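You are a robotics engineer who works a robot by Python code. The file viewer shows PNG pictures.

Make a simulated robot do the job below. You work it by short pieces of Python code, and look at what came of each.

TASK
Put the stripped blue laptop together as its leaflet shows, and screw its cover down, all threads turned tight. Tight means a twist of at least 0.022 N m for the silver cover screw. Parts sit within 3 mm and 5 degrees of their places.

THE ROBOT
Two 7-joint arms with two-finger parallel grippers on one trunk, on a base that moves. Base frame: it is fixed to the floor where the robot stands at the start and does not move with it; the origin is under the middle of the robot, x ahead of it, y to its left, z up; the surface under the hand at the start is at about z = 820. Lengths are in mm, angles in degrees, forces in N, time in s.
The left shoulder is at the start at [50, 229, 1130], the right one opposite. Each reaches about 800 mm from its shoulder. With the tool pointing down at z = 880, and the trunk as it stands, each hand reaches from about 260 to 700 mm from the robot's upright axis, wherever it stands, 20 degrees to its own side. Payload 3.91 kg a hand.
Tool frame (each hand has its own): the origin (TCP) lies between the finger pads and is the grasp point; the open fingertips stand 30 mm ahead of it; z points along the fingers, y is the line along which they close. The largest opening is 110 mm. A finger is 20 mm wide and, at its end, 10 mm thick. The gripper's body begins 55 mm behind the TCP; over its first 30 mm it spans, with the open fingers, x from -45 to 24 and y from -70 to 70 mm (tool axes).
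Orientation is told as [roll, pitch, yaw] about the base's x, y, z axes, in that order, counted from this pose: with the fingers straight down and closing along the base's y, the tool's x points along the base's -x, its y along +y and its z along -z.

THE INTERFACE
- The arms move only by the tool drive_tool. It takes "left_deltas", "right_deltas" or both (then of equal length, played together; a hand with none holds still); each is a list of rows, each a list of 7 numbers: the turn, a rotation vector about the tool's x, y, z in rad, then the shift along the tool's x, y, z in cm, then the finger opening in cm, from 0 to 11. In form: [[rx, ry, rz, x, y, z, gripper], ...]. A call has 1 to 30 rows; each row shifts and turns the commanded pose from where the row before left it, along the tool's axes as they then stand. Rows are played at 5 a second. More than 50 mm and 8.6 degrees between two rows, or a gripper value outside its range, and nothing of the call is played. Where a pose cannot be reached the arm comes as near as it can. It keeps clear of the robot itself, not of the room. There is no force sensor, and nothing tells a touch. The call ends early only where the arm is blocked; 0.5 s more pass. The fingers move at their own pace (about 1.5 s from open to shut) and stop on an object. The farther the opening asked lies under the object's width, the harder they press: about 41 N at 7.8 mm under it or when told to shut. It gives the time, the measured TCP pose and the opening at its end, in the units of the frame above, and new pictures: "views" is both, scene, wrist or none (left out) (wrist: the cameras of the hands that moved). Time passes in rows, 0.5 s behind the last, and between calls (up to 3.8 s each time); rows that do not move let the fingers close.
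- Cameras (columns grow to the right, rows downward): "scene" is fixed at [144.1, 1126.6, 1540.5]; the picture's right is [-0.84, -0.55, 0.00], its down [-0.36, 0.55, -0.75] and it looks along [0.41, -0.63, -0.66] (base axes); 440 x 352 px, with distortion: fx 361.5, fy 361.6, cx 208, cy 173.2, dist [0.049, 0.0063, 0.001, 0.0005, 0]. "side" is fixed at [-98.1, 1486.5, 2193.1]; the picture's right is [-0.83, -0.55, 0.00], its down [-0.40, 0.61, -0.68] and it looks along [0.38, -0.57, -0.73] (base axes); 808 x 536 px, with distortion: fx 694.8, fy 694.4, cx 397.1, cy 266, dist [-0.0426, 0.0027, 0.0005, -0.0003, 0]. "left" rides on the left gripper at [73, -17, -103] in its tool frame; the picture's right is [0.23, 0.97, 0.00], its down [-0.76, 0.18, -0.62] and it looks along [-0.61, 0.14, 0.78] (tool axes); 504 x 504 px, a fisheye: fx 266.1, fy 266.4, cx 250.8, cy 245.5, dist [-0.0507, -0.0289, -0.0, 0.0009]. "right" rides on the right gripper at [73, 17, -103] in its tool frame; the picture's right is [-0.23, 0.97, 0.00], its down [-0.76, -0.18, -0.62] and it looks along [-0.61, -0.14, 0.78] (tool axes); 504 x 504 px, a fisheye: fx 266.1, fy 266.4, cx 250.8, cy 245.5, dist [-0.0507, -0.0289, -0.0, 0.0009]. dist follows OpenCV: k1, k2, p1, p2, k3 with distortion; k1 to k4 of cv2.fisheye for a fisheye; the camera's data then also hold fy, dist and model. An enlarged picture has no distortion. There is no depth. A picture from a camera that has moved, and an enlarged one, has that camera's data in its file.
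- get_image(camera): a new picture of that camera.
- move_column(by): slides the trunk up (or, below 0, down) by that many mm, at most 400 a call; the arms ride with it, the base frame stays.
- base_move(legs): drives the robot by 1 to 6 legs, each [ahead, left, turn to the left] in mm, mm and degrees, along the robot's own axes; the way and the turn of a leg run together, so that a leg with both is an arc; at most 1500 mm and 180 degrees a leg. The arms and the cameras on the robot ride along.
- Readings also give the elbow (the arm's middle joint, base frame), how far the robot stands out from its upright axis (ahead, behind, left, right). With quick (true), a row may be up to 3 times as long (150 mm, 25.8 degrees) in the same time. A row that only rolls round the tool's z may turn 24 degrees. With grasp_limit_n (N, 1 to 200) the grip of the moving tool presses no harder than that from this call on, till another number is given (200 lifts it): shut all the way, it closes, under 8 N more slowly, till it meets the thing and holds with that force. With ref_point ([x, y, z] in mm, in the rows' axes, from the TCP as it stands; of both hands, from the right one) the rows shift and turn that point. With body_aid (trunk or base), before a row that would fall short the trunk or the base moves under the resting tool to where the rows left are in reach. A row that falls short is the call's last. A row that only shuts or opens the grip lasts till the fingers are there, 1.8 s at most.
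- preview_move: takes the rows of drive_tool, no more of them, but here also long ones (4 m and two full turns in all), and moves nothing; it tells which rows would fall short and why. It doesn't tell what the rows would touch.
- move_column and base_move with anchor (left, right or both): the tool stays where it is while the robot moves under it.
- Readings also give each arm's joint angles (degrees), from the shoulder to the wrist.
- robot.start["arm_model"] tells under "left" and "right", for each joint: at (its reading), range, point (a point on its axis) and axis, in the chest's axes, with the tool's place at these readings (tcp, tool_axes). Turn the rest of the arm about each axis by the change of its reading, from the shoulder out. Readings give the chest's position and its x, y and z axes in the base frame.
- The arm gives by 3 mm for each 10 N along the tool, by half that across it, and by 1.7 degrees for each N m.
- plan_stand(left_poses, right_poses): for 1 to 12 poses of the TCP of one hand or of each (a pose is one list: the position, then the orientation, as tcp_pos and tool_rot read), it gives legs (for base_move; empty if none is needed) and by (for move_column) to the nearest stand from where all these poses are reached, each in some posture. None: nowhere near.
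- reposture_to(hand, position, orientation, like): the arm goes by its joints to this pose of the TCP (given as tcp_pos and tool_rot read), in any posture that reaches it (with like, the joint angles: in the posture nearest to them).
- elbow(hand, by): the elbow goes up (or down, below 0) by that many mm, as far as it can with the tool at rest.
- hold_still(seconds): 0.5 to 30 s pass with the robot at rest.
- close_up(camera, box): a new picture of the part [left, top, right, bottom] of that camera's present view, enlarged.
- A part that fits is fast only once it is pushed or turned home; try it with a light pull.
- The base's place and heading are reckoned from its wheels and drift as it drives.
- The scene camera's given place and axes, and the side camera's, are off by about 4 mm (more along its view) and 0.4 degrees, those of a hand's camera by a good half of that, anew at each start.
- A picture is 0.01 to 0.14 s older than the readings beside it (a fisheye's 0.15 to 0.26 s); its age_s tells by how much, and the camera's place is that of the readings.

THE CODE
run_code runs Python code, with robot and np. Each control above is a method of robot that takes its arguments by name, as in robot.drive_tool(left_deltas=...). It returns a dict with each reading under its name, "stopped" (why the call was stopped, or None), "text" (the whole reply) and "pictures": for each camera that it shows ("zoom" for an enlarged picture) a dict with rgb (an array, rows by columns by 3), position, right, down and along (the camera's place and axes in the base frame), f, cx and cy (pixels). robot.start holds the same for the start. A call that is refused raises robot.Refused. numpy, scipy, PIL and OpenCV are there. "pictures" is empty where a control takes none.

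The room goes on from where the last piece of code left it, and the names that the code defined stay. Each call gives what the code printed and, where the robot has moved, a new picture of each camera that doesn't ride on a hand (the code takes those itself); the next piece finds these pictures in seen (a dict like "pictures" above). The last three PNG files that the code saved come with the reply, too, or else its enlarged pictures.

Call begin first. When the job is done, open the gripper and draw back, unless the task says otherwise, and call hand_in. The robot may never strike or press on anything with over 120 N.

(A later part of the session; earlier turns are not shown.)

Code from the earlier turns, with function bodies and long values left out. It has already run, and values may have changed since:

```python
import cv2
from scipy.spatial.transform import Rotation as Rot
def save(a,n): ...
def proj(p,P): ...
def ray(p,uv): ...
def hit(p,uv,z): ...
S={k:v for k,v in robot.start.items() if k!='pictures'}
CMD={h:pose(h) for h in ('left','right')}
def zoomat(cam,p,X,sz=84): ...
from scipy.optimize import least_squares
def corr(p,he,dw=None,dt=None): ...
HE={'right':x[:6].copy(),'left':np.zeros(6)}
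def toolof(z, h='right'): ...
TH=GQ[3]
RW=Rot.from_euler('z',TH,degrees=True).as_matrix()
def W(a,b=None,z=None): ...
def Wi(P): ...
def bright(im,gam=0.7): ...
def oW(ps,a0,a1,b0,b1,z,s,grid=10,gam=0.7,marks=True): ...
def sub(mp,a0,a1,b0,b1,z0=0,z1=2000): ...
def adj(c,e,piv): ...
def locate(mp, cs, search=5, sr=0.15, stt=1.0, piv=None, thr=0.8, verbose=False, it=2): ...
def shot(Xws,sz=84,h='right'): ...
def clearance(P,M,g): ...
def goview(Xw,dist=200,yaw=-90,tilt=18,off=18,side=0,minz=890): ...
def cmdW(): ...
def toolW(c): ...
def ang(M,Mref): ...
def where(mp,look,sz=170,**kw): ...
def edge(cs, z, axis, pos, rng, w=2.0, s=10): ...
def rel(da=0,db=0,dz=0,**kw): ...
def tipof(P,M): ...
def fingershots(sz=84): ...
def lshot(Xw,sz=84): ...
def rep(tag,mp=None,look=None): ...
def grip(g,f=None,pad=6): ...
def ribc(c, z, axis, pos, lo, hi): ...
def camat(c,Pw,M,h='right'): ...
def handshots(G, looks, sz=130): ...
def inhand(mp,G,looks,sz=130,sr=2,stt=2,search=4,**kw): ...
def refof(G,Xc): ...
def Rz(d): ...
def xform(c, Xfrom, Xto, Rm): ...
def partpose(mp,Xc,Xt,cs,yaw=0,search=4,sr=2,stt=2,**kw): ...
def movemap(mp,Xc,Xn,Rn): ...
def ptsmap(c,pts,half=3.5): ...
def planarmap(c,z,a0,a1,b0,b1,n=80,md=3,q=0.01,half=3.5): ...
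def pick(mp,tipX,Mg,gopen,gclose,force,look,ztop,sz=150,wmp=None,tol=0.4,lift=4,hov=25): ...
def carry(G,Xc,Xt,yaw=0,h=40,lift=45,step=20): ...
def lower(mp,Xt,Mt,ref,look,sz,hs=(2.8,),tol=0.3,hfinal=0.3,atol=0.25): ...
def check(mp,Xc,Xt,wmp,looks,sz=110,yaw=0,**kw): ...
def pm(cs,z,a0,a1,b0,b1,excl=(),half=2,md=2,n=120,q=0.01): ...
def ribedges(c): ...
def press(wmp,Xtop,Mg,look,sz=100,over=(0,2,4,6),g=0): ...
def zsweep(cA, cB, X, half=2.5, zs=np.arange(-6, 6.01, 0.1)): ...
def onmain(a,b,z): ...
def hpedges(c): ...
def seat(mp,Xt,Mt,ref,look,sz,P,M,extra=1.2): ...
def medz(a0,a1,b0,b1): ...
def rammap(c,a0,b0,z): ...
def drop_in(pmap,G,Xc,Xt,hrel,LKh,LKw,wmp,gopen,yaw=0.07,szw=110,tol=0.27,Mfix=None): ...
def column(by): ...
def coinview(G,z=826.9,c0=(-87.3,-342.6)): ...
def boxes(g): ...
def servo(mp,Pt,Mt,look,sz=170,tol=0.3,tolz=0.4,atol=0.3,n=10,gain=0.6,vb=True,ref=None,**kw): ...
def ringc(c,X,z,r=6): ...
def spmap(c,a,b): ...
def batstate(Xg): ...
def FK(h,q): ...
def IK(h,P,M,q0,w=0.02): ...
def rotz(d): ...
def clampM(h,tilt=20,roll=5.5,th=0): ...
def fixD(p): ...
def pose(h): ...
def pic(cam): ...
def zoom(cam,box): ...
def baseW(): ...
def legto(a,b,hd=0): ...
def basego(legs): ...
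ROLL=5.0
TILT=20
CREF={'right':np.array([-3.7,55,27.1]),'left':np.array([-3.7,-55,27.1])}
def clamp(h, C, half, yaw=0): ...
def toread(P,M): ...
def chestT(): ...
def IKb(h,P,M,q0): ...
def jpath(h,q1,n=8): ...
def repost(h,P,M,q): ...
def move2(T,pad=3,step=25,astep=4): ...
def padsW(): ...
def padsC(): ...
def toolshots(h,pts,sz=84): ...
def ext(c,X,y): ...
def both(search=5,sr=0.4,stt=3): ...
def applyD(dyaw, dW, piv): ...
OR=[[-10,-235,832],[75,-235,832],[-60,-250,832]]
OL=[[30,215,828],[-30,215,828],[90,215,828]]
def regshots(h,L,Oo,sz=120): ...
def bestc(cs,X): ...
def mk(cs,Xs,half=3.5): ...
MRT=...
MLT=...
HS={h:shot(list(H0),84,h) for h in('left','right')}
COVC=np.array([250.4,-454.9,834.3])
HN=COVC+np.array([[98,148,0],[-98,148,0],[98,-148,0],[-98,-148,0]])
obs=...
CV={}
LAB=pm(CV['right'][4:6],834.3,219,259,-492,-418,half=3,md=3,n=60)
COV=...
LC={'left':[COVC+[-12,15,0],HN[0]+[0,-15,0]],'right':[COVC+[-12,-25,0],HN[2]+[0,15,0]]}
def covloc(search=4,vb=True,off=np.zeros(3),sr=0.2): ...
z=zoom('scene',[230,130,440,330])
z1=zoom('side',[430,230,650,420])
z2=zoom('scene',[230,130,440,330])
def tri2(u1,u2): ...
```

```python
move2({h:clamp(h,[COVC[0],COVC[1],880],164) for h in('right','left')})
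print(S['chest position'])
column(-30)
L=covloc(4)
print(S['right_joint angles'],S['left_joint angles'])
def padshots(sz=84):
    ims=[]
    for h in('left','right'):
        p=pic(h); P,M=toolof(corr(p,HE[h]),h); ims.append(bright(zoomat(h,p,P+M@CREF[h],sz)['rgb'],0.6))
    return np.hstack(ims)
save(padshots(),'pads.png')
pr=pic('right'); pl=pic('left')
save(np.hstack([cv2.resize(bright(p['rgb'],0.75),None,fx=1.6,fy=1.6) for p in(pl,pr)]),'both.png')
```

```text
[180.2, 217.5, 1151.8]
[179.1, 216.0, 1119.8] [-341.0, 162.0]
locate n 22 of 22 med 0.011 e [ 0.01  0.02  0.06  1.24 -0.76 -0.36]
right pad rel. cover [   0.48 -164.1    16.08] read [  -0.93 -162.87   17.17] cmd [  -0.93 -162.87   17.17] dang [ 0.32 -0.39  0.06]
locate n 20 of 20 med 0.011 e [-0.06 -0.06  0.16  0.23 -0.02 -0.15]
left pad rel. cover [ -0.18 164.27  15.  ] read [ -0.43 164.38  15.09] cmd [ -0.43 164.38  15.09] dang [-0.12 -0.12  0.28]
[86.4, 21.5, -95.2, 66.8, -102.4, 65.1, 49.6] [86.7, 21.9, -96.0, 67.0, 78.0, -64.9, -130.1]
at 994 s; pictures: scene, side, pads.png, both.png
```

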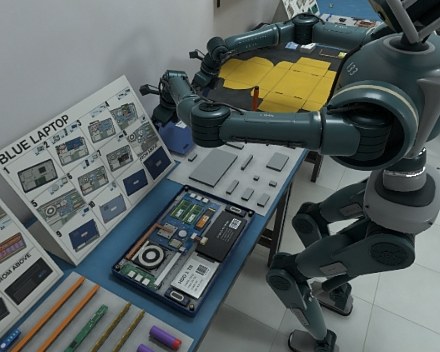

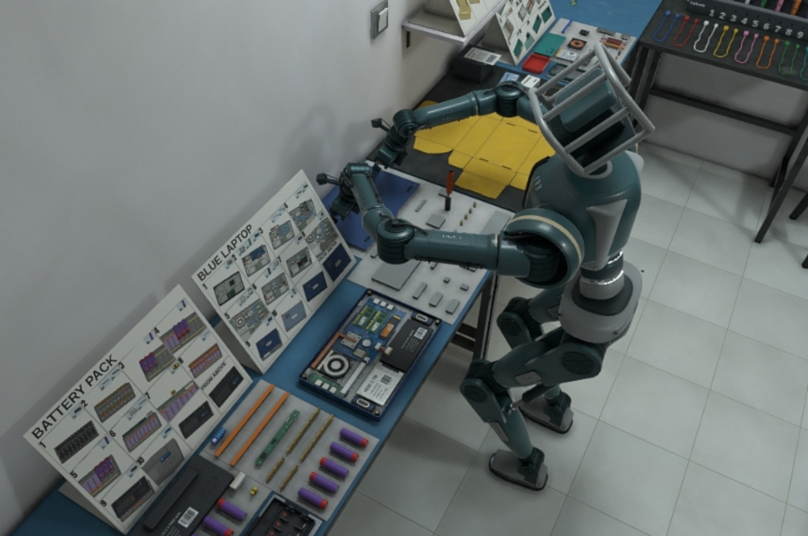

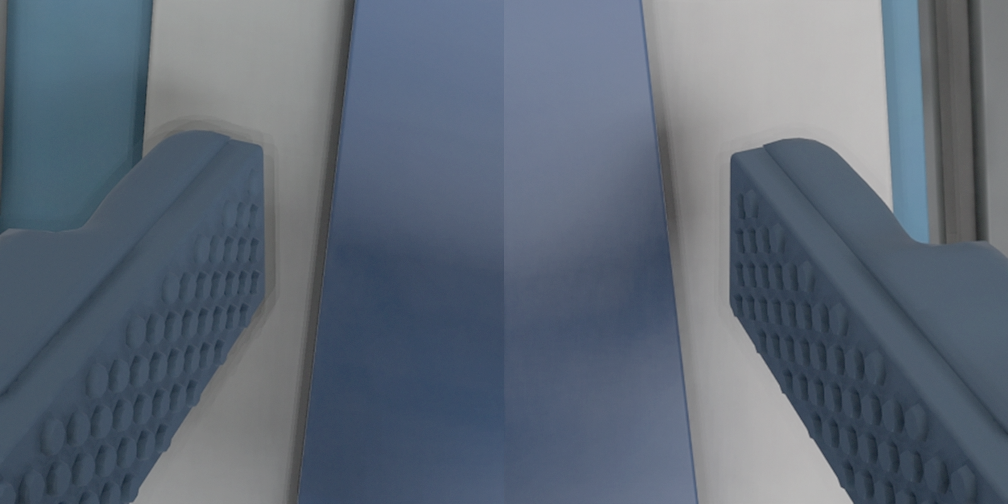

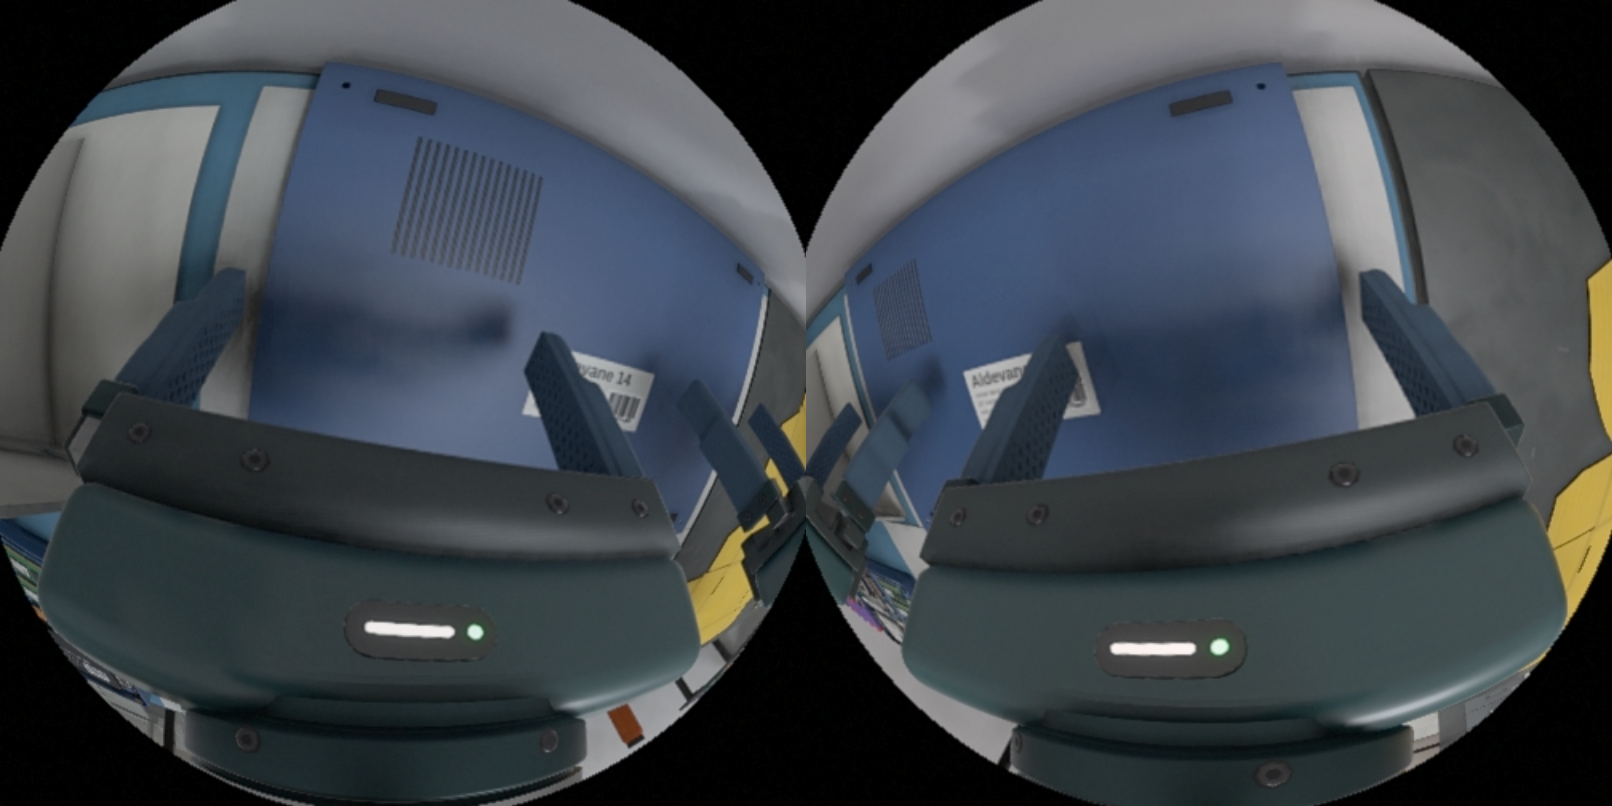

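```python
def shift2(dR,dL,pad=3,rot=None):
    T={}
    for h,d in(('right',dR),('left',dL)):
        P,M=CMD[h]; E=P+M@CREF[h]+RW@np.array(d,float)
        if rot is not None: M=Rot.from_rotvec(np.radians(RW@np.array(rot[h],float))).as_matrix()@M
        T[h]=(E-M@CREF[h],M)
    move2(T,pad=pad,step=12)
def topads(half,dz,gain=1.0,rot=False):
    global L
    d={h:(COVC+[0,s*half,dz]-L[h][0])*gain for h,s in(('right',-1),('left',1))}
    shift2(d['right'],d['left'],rot={h:-ang(L[h][1],clampM(h,TILT,ROLL,TH))*0.7 for h in d} if rot else None); L=covloc(4,False)
topads(163.5,6,rot=True)
topads(163,-0.8)
topads(161.2,-0.8)
save(padshots(),'pads.png')
```

```text
right pad rel. cover [  -0.5  -163.84    6.4 ] read [  -1.3  -163.38    7.26] cmd [  -1.41 -162.26    7.1 ] dang [0.07 0.19 0.11]
left pad rel. cover [ -0.26 163.24   6.32] read [ -0.26 164.74   6.49] cmd [ -0.25 163.61   6.09] dang [-0.15 -0.19 -0.23]
right pad rel. cover [   0.11 -162.75   -1.46] read [  -1.57 -161.36    0.76] cmd [  -0.91 -161.43   -0.1 ] dang [0.07 0.22 0.11]
left pad rel. cover [  0.19 162.52   0.2 ] read [  0.31 162.6    1.19] cmd [  0.02 163.37  -1.03] dang [-0.1  -0.16 -0.21]
right pad rel. cover [  -1.02 -161.72   -0.77] read [  -3.06 -161.07   -0.34] cmd [  -1.02 -159.87    0.56] dang [0.06 0.18 0.11]
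left pad rel. cover [  0.72 161.68  -1.16] read [  0.57 161.98  -0.51] cmd [ -0.18 162.05  -2.04] dang [-0.12 -0.15 -0.21]
at 998 s; pictures: scene, side, pads.png
```

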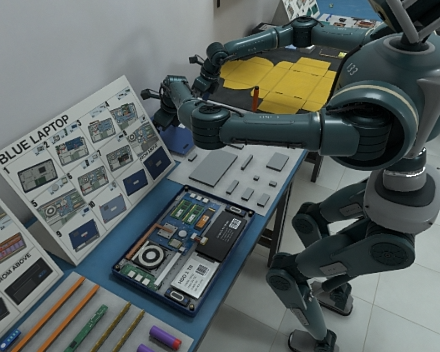

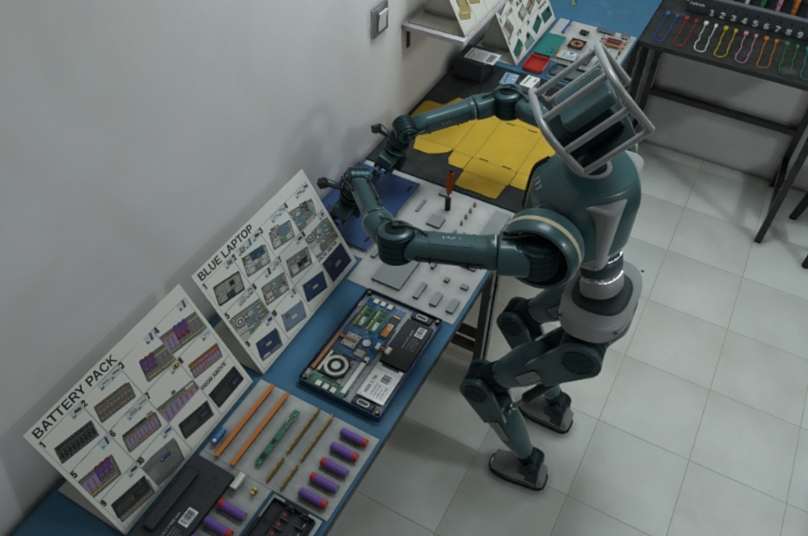

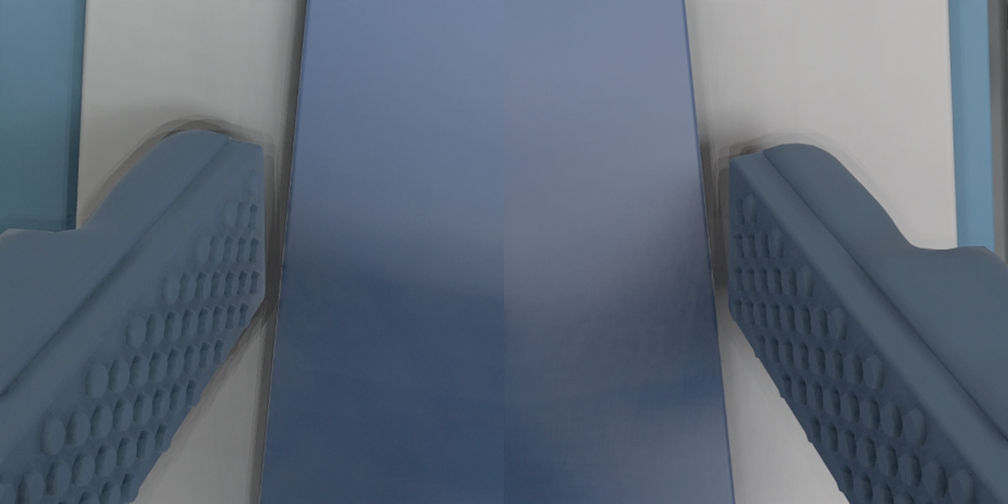

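```python
shift2([0.7,2.7,0],[-0.5,-2.7,0.2]); L=covloc(4,False)
shift2([0,3,0],[0,-3,0]); L=covloc(4,False)
print(S['left_opening'],S['right_opening'])
save(padshots(),'pads.png')
```

```text
right pad rel. cover [  -0.49 -160.27   -0.88] read [  -0.46 -159.75    0.16] cmd [  -0.32 -157.17    0.56] dang [-0.03  0.21 -0.04]
left pad rel. cover [  0.88 160.01  -1.02] read [  1.81 159.95   0.18] cmd [ -0.68 159.35  -1.84] dang [-0.01 -0.1  -0.22]
right pad rel. cover [  -0.5  -160.07   -0.83] read [  -0.94 -159.64    0.28] cmd [  -0.32 -154.17    0.56] dang [-0.49  0.23 -0.41]
left pad rel. cover [  0.85 159.89  -1.04] read [  1.01 159.88   0.29] cmd [ -0.68 156.35  -1.84] dang [ 0.47 -0.15 -0.27]
110.2 109.9
at 1000 s; pictures: scene, side, pads.png
```

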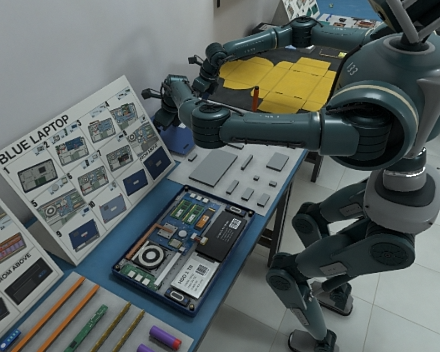

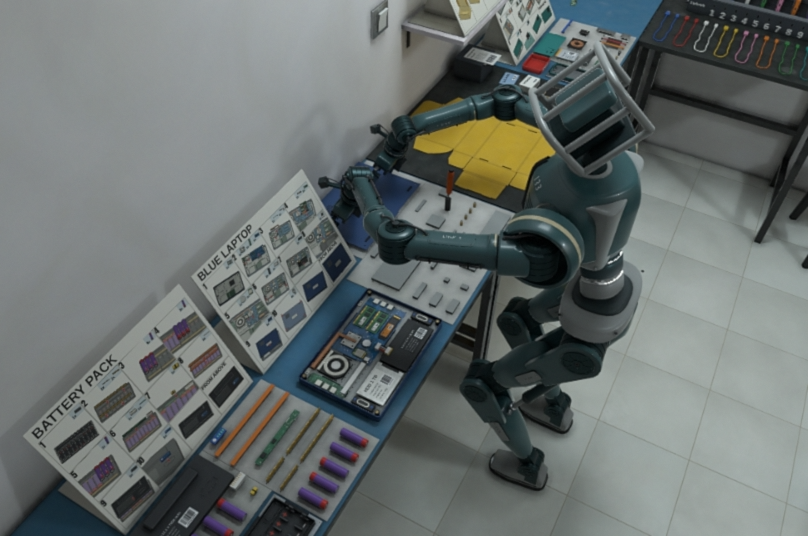

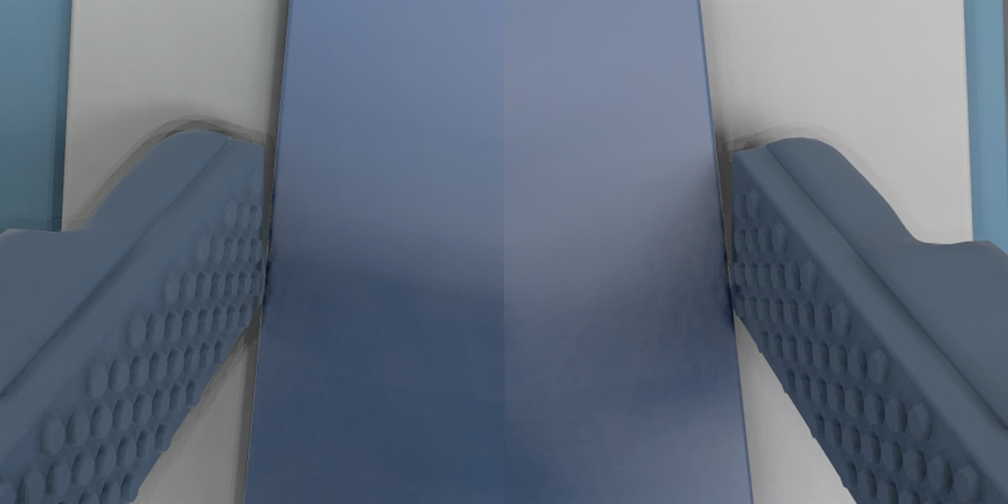

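```python
def held(vb=True):
    # cover pose from each camera: in-hand pad place, and the cover's pose in W by the readings
    out={}
    off=(padsW()['left']+padsW()['right'])/2+[0,0,0.9]-COVC
    for h in('right','left'):
        cs=shot([X+off for X in LC[h]],100,h)
        s=-1 if h=='right' else 1
        P0,M0=toolof(cs[0],h)
        Pn,Mn=INH[h]
        cs2=[camat(c,Wi(Pn),Mn,h) if False else remap(c,P0,M0,Pn,Mn) for c in cs]
        c,n,e=locate(COV,cs2,search=5,sr=1.0,stt=3,it=2,thr=0.75,piv=Pn+Mn@CREF[h])
        P,M=toolof(c[0],h); E=Wi(P+M@CREF[h])
        if vb: print(h,'n',n,'pad on cover',(E-COVC).round(2),'ang',ang(M,clampM(h,TILT,ROLL,TH)).round(2),'| read',padsW()[h].round(1),ang(pose(h)[1],clampM(h,TILT,ROLL,TH)).round(2))
        out[h]=(P,M,n)
    return out
def remap(c,P0,M0,P1,M1):
    Rr=M1@M0.T; q=dict(c); q['position']=P1+Rr@(c['position']-P0)
    for k in('right','down','along'): q[k]=Rr@c[k]
    return q
INH={h:toolof(L[h][2][0],h) for h in L}
H=held()
column(6)
H=held()
save(padshots(),'pads.png')
```

```text
right n 22 pad on cover [  -0.5  -160.04   -0.82] ang [-0.5   0.25 -0.42] | read [ 249.5 -614.5  834.6] [-0.57  0.24 -0.32]
left n 23 pad on cover [  0.86 159.88  -1.21] ang [ 0.42 -0.22 -0.27] | read [ 251.4 -295.   834.6] [ 0.77 -0.06 -0.07]
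[180.8, 217.0, 1123.3] [-347.0, 156.0]
right n 22 pad on cover [  -0.43 -160.09   -0.76] ang [-0.37  0.24 -0.46] | read [ 250.4 -614.8  839.5] [-0.57  0.24 -0.32]
left n 23 pad on cover [  0.89 159.84  -1.26] ang [ 0.5  -0.21 -0.34] | read [ 250.  -294.2  839.5] [ 0.49 -0.06  0.03]
at 1001 s; pictures: scene, side, pads.png
```

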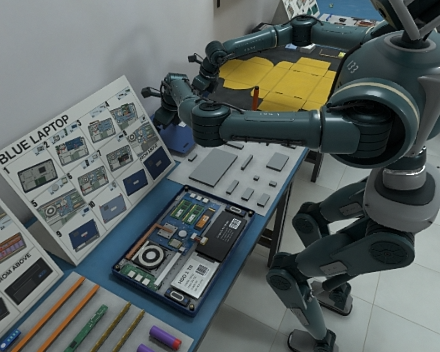

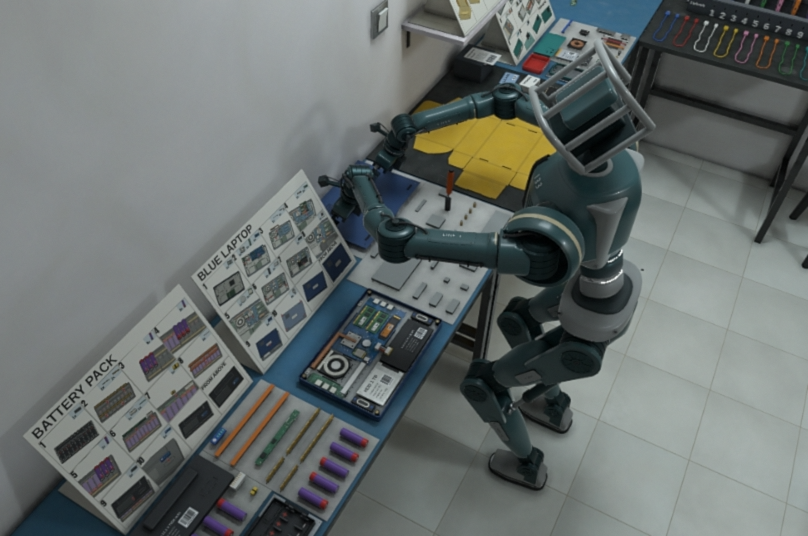

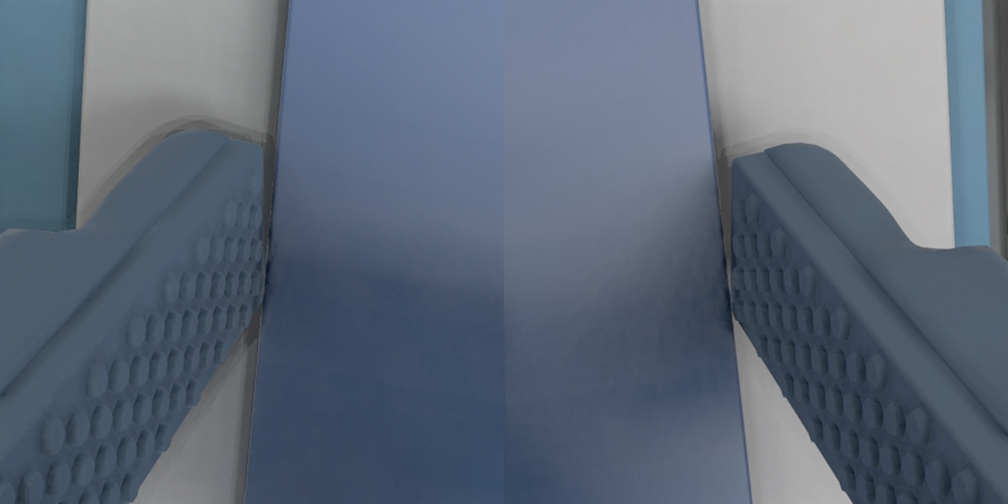

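```python
shift2([-3,0,2],[-3,0,2]); H=held()
basego([[-8,0,0]]); H=held()
shift2([-1,0,1],[-1,0,1]); H=held()
```

```text
right n 24 pad on cover [  -0.52 -160.     -0.72] ang [-0.31  0.21 -0.13] | read [ 244.1 -613.4  841.8] [-0.48  0.24 -0.29]
left n 22 pad on cover [  0.94 159.86  -1.24] ang [ 0.52 -0.19  0.04] | read [ 247.8 -293.5  840.1] [ 0.49 -0.06  0.03]
base (array([-394.387, -454.311]), np.float64(0.17182521132690098)) None
right n 23 pad on cover [  -0.51 -160.     -0.8 ] ang [-0.23  0.25 -0.18] | read [ 237.2 -613.8  843.3] [-0.57  0.24 -0.32]
left n 22 pad on cover [  0.83 159.88  -1.29] ang [ 0.61 -0.25  0.04] | read [ 239.7 -293.6  840.6] [ 0.49 -0.06  0.03]
right n 25 pad on cover [  -0.46 -160.05   -0.9 ] ang [-0.24  0.22 -0.01] | read [ 238.2 -613.7  843.8] [-0.57  0.24 -0.32]
left n 22 pad on cover [  0.87 159.88  -1.27] ang [ 0.63 -0.23  0.22] | read [ 238.8 -294.   842.3] [ 0.49 -0.06  0.03]
at 1004 s; pictures: scene, side, 3106_zoom.png, 3108_zoom.png, 3109_zoom.png
```

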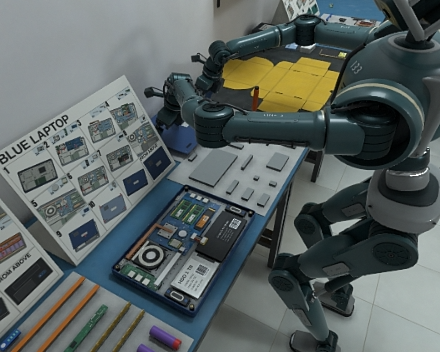

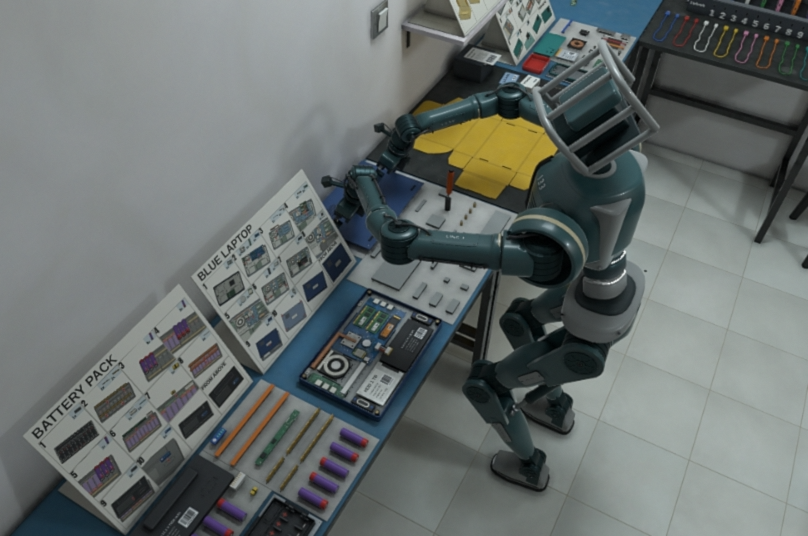

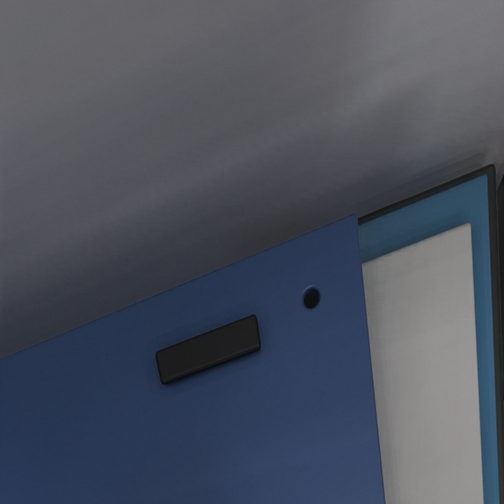

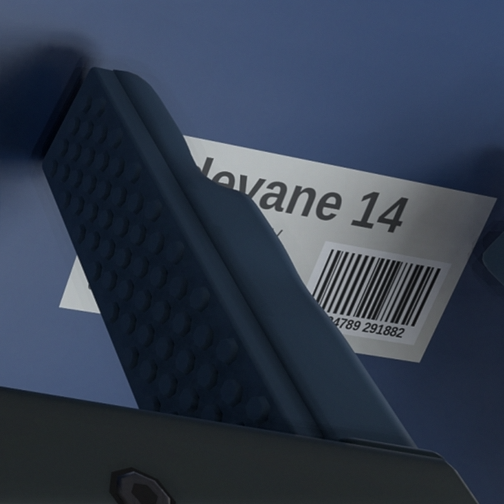

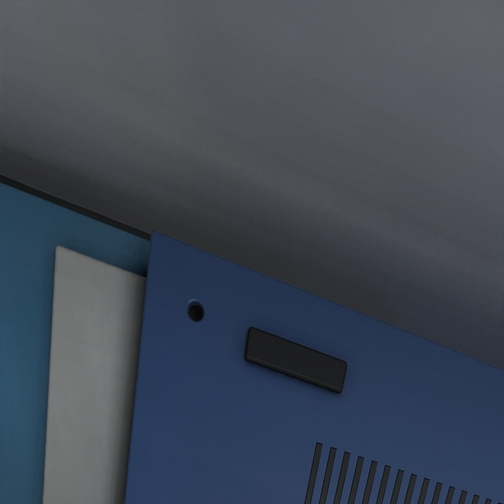

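```python
shift2([0,0,6],[0,0,7]); H=held()
shift2([0,0,8],[0,0,8]); H=held()
column(60); H=held()
column(90); H=held()
pc=pic('scene'); z=zoomat('scene',pc,W(24,-560,950),110); im=bright(z['rgb'],0.7).copy()
for zz in(823,866,976,1000): cv2.drawMarker(im,tuple(int(round(x)) for x in proj(z,W(24,-560,zz))),(255,0,255),cv2.MARKER_CROSS,6,1)
save(cv2.resize(im,None,fx=2,fy=2),'drv.png')
```

```text
right n 23 pad on cover [  -0.58 -160.1    -0.8 ] ang [-0.24  0.22 -0.18] | read [ 237.4 -614.3  850.3] [-0.57  0.24 -0.32]
left n 22 pad on cover [  0.88 159.89  -1.23] ang [ 0.59 -0.24  0.04] | read [ 238.8 -294.7  848.6] [ 0.58  0.04 -0.03]
right n 23 pad on cover [  -0.54 -159.97   -0.94] ang [-0.34  0.2  -0.24] | read [ 236.1 -613.7  858.1] [-0.57  0.24 -0.32]
left n 22 pad on cover [  0.98 159.88  -1.13] ang [ 0.52 -0.24 -0.06] | read [ 238.8 -294.3  857.1] [ 0.58 -0.06 -0.03]
[173.2, 216.2, 1187.7] [-405.0, 98.0]
right n 22 pad on cover [  -0.6  -160.31   -0.31] ang [-0.44  0.05 -0.17] | read [ 236.2 -614.6  917.6] [-0.57  0.24 -0.32]
left n 21 pad on cover [  0.77 159.97  -1.04] ang [ 0.5  -0.45  0.11] | read [ 238.1 -295.1  917.1] [ 0.58  0.04 -0.03]
[172.3, 216.6, 1277.2] [-495.0, 8.0]
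right n 23 pad on cover [  -0.61 -160.11   -0.56] ang [-0.41 -0.1  -0.2 ] | read [ 235.6 -613.5 1006.4] [-0.57  0.24 -0.32]
left n 21 pad on cover [  0.77 160.03  -0.96] ang [ 0.54 -0.54  0.1 ] | read [ 238.3 -294.5 1006.3] [ 0.58  0.04 -0.03]
at 1010 s; pictures: scene, side, drv.png
```

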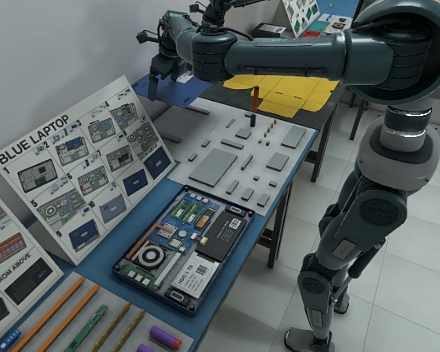

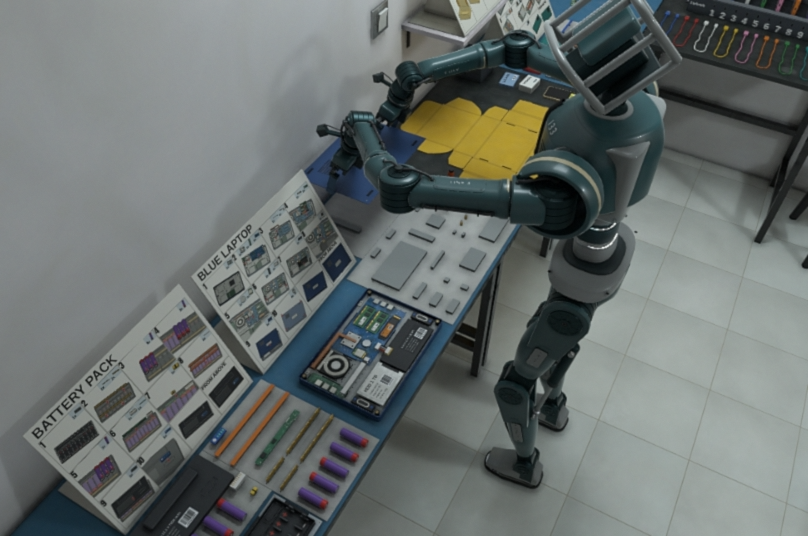

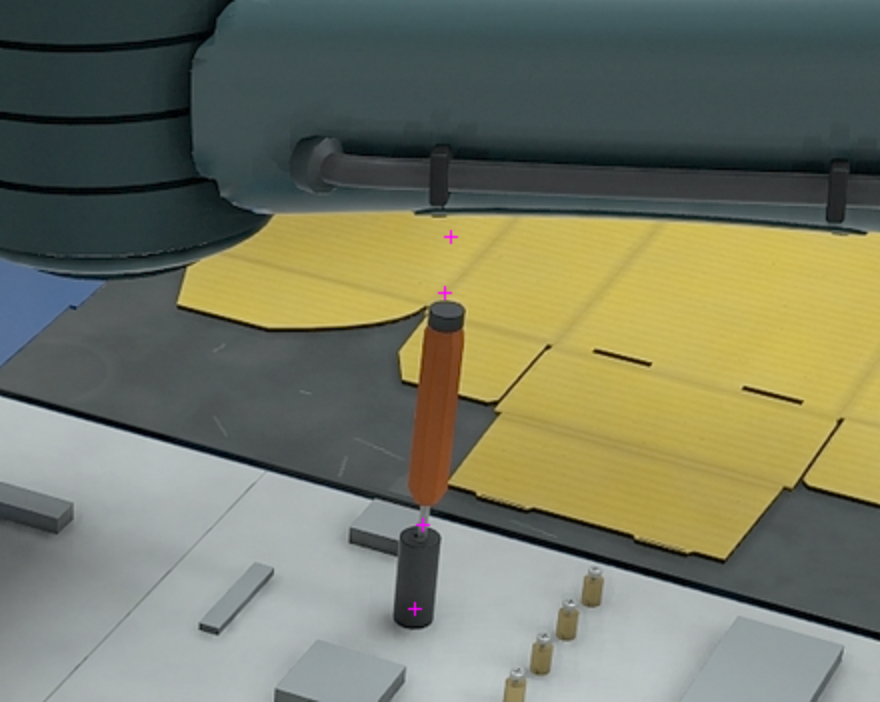

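```python
basego([[-170,0,0]]); H=held()
(a0,b0),h0=baseW(); C=(padsW()['left']+padsW()['right'])/2
basego([legto(a0+(-47.2-C[0]),b0+(-12.9-C[1]),0.2)]); H=held()
```

```text
base (array([-572.782, -453.32 ]), np.float64(-0.22817478867309848)) None
right n 22 pad on cover [  -0.63 -160.2    -0.46] ang [-0.38 -0.05 -0.22] | read [  64.2 -612.6 1007. ] [-0.58  0.24 -0.22]
left n 21 pad on cover [  0.78 160.08  -0.83] ang [ 0.57 -0.54  0.09] | read [  65.4 -292.3 1007.2] [0.58 0.04 0.07]
base (array([-686.994,   -9.002]), np.float64(0.2718252113269015)) None
right n 27 pad on cover [  -0.56 -160.06   -0.82] ang [-0.31 -0.11 -0.2 ] | read [ -49.9 -160.5 1008.8] [-0.48  0.23  0.31]
left n 22 pad on cover [  0.81 160.01  -0.93] ang [ 0.61 -0.53  0.09] | read [ -51.6  158.4 1007.3] [0.49 0.04 0.43]
at 1017 s; pictures: scene, side, 3156_zoom.png, 3158_zoom.png, 3159_zoom.png
```

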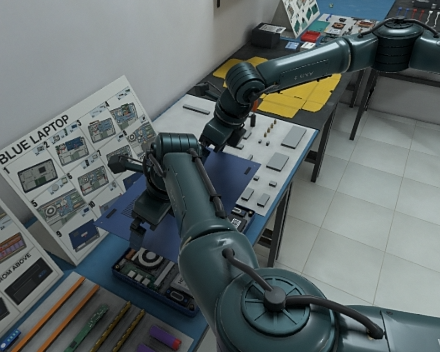

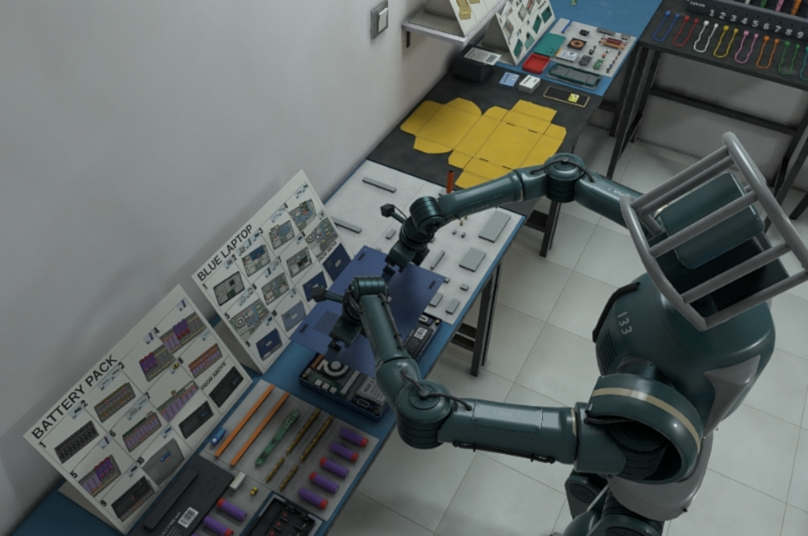

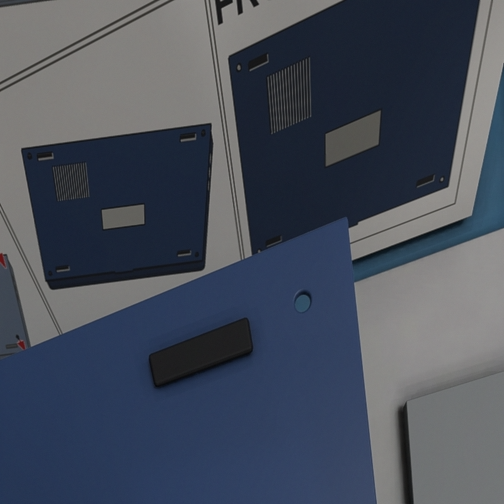

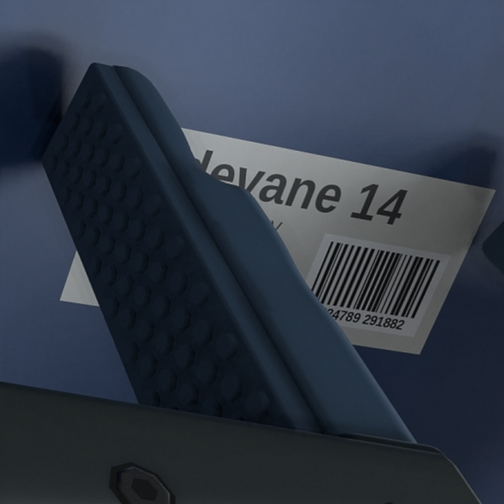

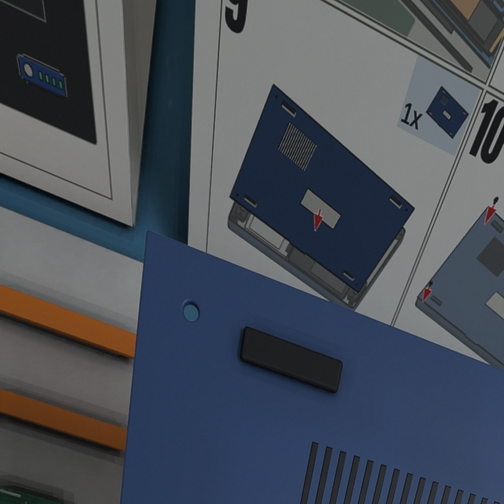

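```python
SHC=np.array([-47.18,-12.93,844.4])
def coverpose(search=4,vb=True):
    H=held(False); out={}
    for h,m,O in(('right',MRT,OR),('left',MLT,OL)):
        c,n,e=locate(m,shot(O,120,h),search=search,sr=0.15,stt=max(3,search),it=3,thr=0.75)
        P,M=toolof(c[0],h); Pc,Mc,nc=H[h]
        Rr=M@Mc.T; f=lambda X:Wi(P+Rr@(W(X)-Pc))
        s=-1 if h=='right' else 1
        out[h]=(f(COVC+[0,s*160,0]),ang(Rr,np.eye(3)),Wi(P+M@CREF[h]))
        if vb: print(h,'n',n,nc,'edge-mid err',(out[h][0]-SHC-[0,s*160,0]).round(2),'ang',out[h][1].round(2),'pad-read',(out[h][2]-padsW()[h]).round(1),'inhand z',(Wi(Pc+Mc@CREF[h])-COVC)[2].round(2))
    return out
column(-132)
CP=coverpose(10)
pr=pic('right'); pl=pic('left')
save(np.hstack([cv2.resize(bright(p['rgb'],0.75),None,fx=1.6,fy=1.6) for p in(pl,pr)]),'both.png')
```

```text
[-142.9, 644.2, 1147.6] [-365.0, 138.0]
right n 14 24 edge-mid err [-0.24  8.89 32.2 ] ang [-0.09  0.52  0.78] pad-read [ 1.3 -4.4 -0.3] inhand z -0.61
left n 84 22 edge-mid err [-4.62  9.06 31.58] ang [-0.08  0.69  0.68] pad-read [ 2.  -2.   0.6] inhand z -0.91
at 1020 s; pictures: scene, side, both.png
```

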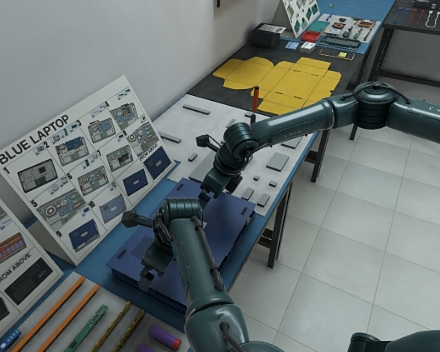

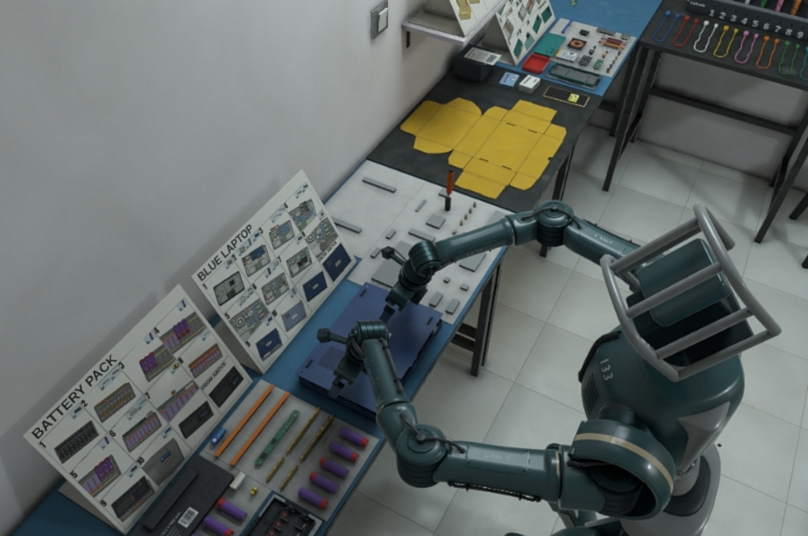

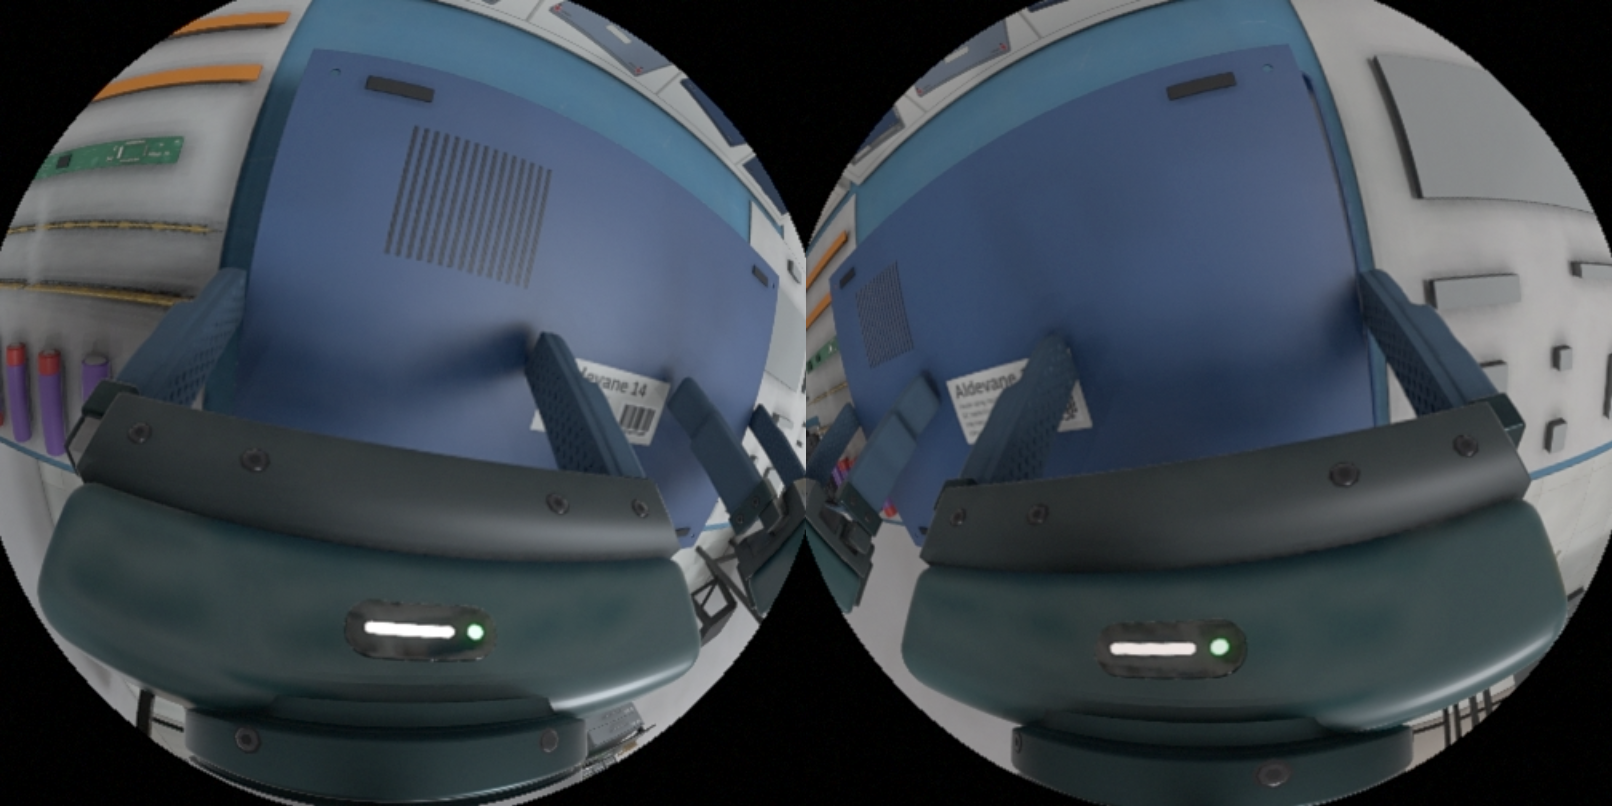

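```python
applyD(0,[1.6,-3.2],[-47,-13,0])
def covfix(CP,dz,g=1.0,ga=1.0):
    eR=CP['right'][0]-SHC-[0,-160,dz]; eL=CP['left'][0]-SHC-[0,160,dz]; eb=(eR[1]+eL[1])/2
    yaw=np.degrees((eR[0]-eL[0])/320); roll=np.degrees((eL[2]-eR[2])/320); pit=(CP['right'][1][1]+CP['left'][1][1])/2
    rot=-np.array([roll*g,pit*ga,yaw*g])
    shift2(-g*np.array([eR[0],eb,eR[2]]),-g*np.array([eL[0],eb,eL[2]]),rot={'right':rot,'left':rot})
covfix(CP,31); CP=coverpose()
column(-22); CP=coverpose()
covfix(CP,7,0.8,0.7); CP=coverpose()
```

```text
right n 15 23 edge-mid err [-0.06  0.59 30.61] ang [-0.26  0.34 -0.21] pad-read [ 1.8  0.3 -0.2] inhand z -0.62
left n 92 21 edge-mid err [ 0.75  0.33 30.43] ang [-0.07  0.57 -0.28] pad-read [-0.8  1.1  0.6] inhand z -0.78
[-143.0, 644.1, 1124.7] [-343.0, 160.0]
right n 18 21 edge-mid err [-0.47  0.2   9.06] ang [-0.16  0.23 -0.18] pad-read [ 1.2  0.3 -0.6] inhand z -0.69
left n 98 22 edge-mid err [0.52 0.51 8.93] ang [-0.11  0.58 -0.19] pad-read [-0.8  0.9 -0.5] inhand z -1.21
right n 17 25 edge-mid err [-0.51  0.29  7.8 ] ang [-0.2   0.23 -0.18] pad-read [1.  1.4 0.8] inhand z -0.7
left n 98 22 edge-mid err [0.29 0.54 7.69] ang [-0.05  0.47 -0.19] pad-read [-0.4  0.4 -0.7] inhand z -1.13
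at 1024 s; pictures: scene, side, 3223_zoom.png, 3224_zoom.png, 3225_zoom.png
```

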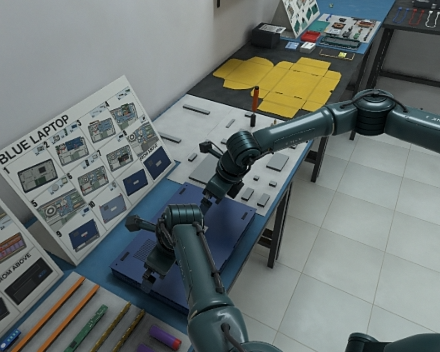

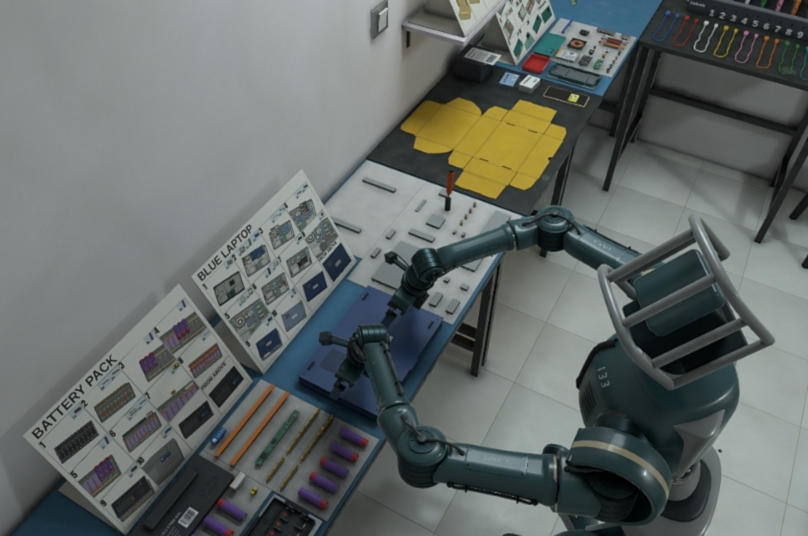

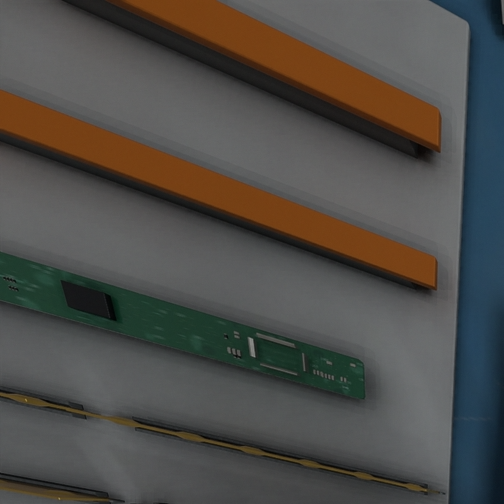

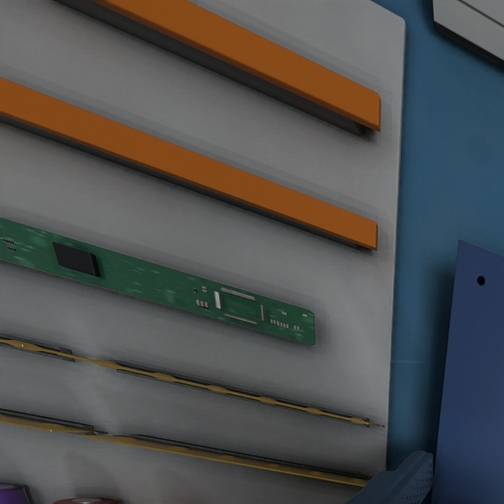

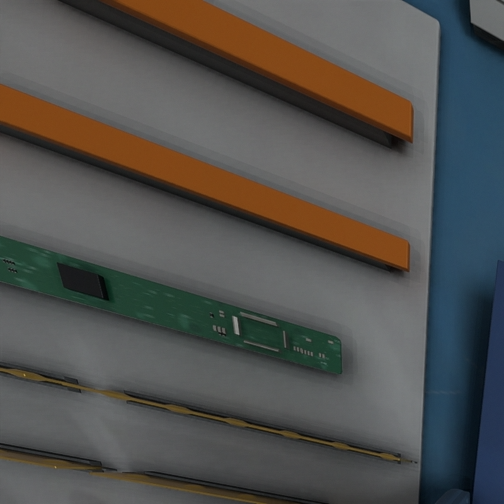

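```python
covfix(CP,5.0,1.0,0.8); CP=coverpose()
for i in range(5):
    eR=CP['right'][0]-SHC-[0,-160,0]; eL=CP['left'][0]-SHC-[0,160,0]
    if max(abs(eR[0]),abs(eL[0]),abs(eR[1]+eL[1])/2)<0.3 and max(eR[2],eL[2])<5.0: break
    covfix(CP,4.3,0.6,0.4); CP=coverpose()
save(padshots(),'pads.png')
```

```text
right n 18 22 edge-mid err [ 0.37 -0.2   4.82] ang [-0.14  0.22  0.09] pad-read [1.2 0.8 0.1] inhand z -0.7
left n 97 22 edge-mid err [-0.57 -0.04  4.51] ang [-0.07  0.43  0.11] pad-read [-0.9 -0.6  0.4] inhand z -1.03
right n 18 21 edge-mid err [-0.12 -0.23  4.38] ang [-0.25  0.26  0.04] pad-read [ 0.9  0.9 -0.3] inhand z -0.71
left n 96 22 edge-mid err [-0.42  0.02  3.61] ang [-0.14  0.61  0.  ] pad-read [-0.3  0.3  0.9] inhand z -1.03
right n 17 25 edge-mid err [ 0.21 -0.04  3.4 ] ang [ 0.01  0.32 -0.  ] pad-read [ 1.3 -0.1 -1.7] inhand z -0.96
left n 96 22 edge-mid err [-0.06  0.24  4.71] ang [0.26 0.58 0.02] pad-read [-2.  -0.2  1.2] inhand z -1.02
at 1026 s; pictures: scene, side, pads.png
```

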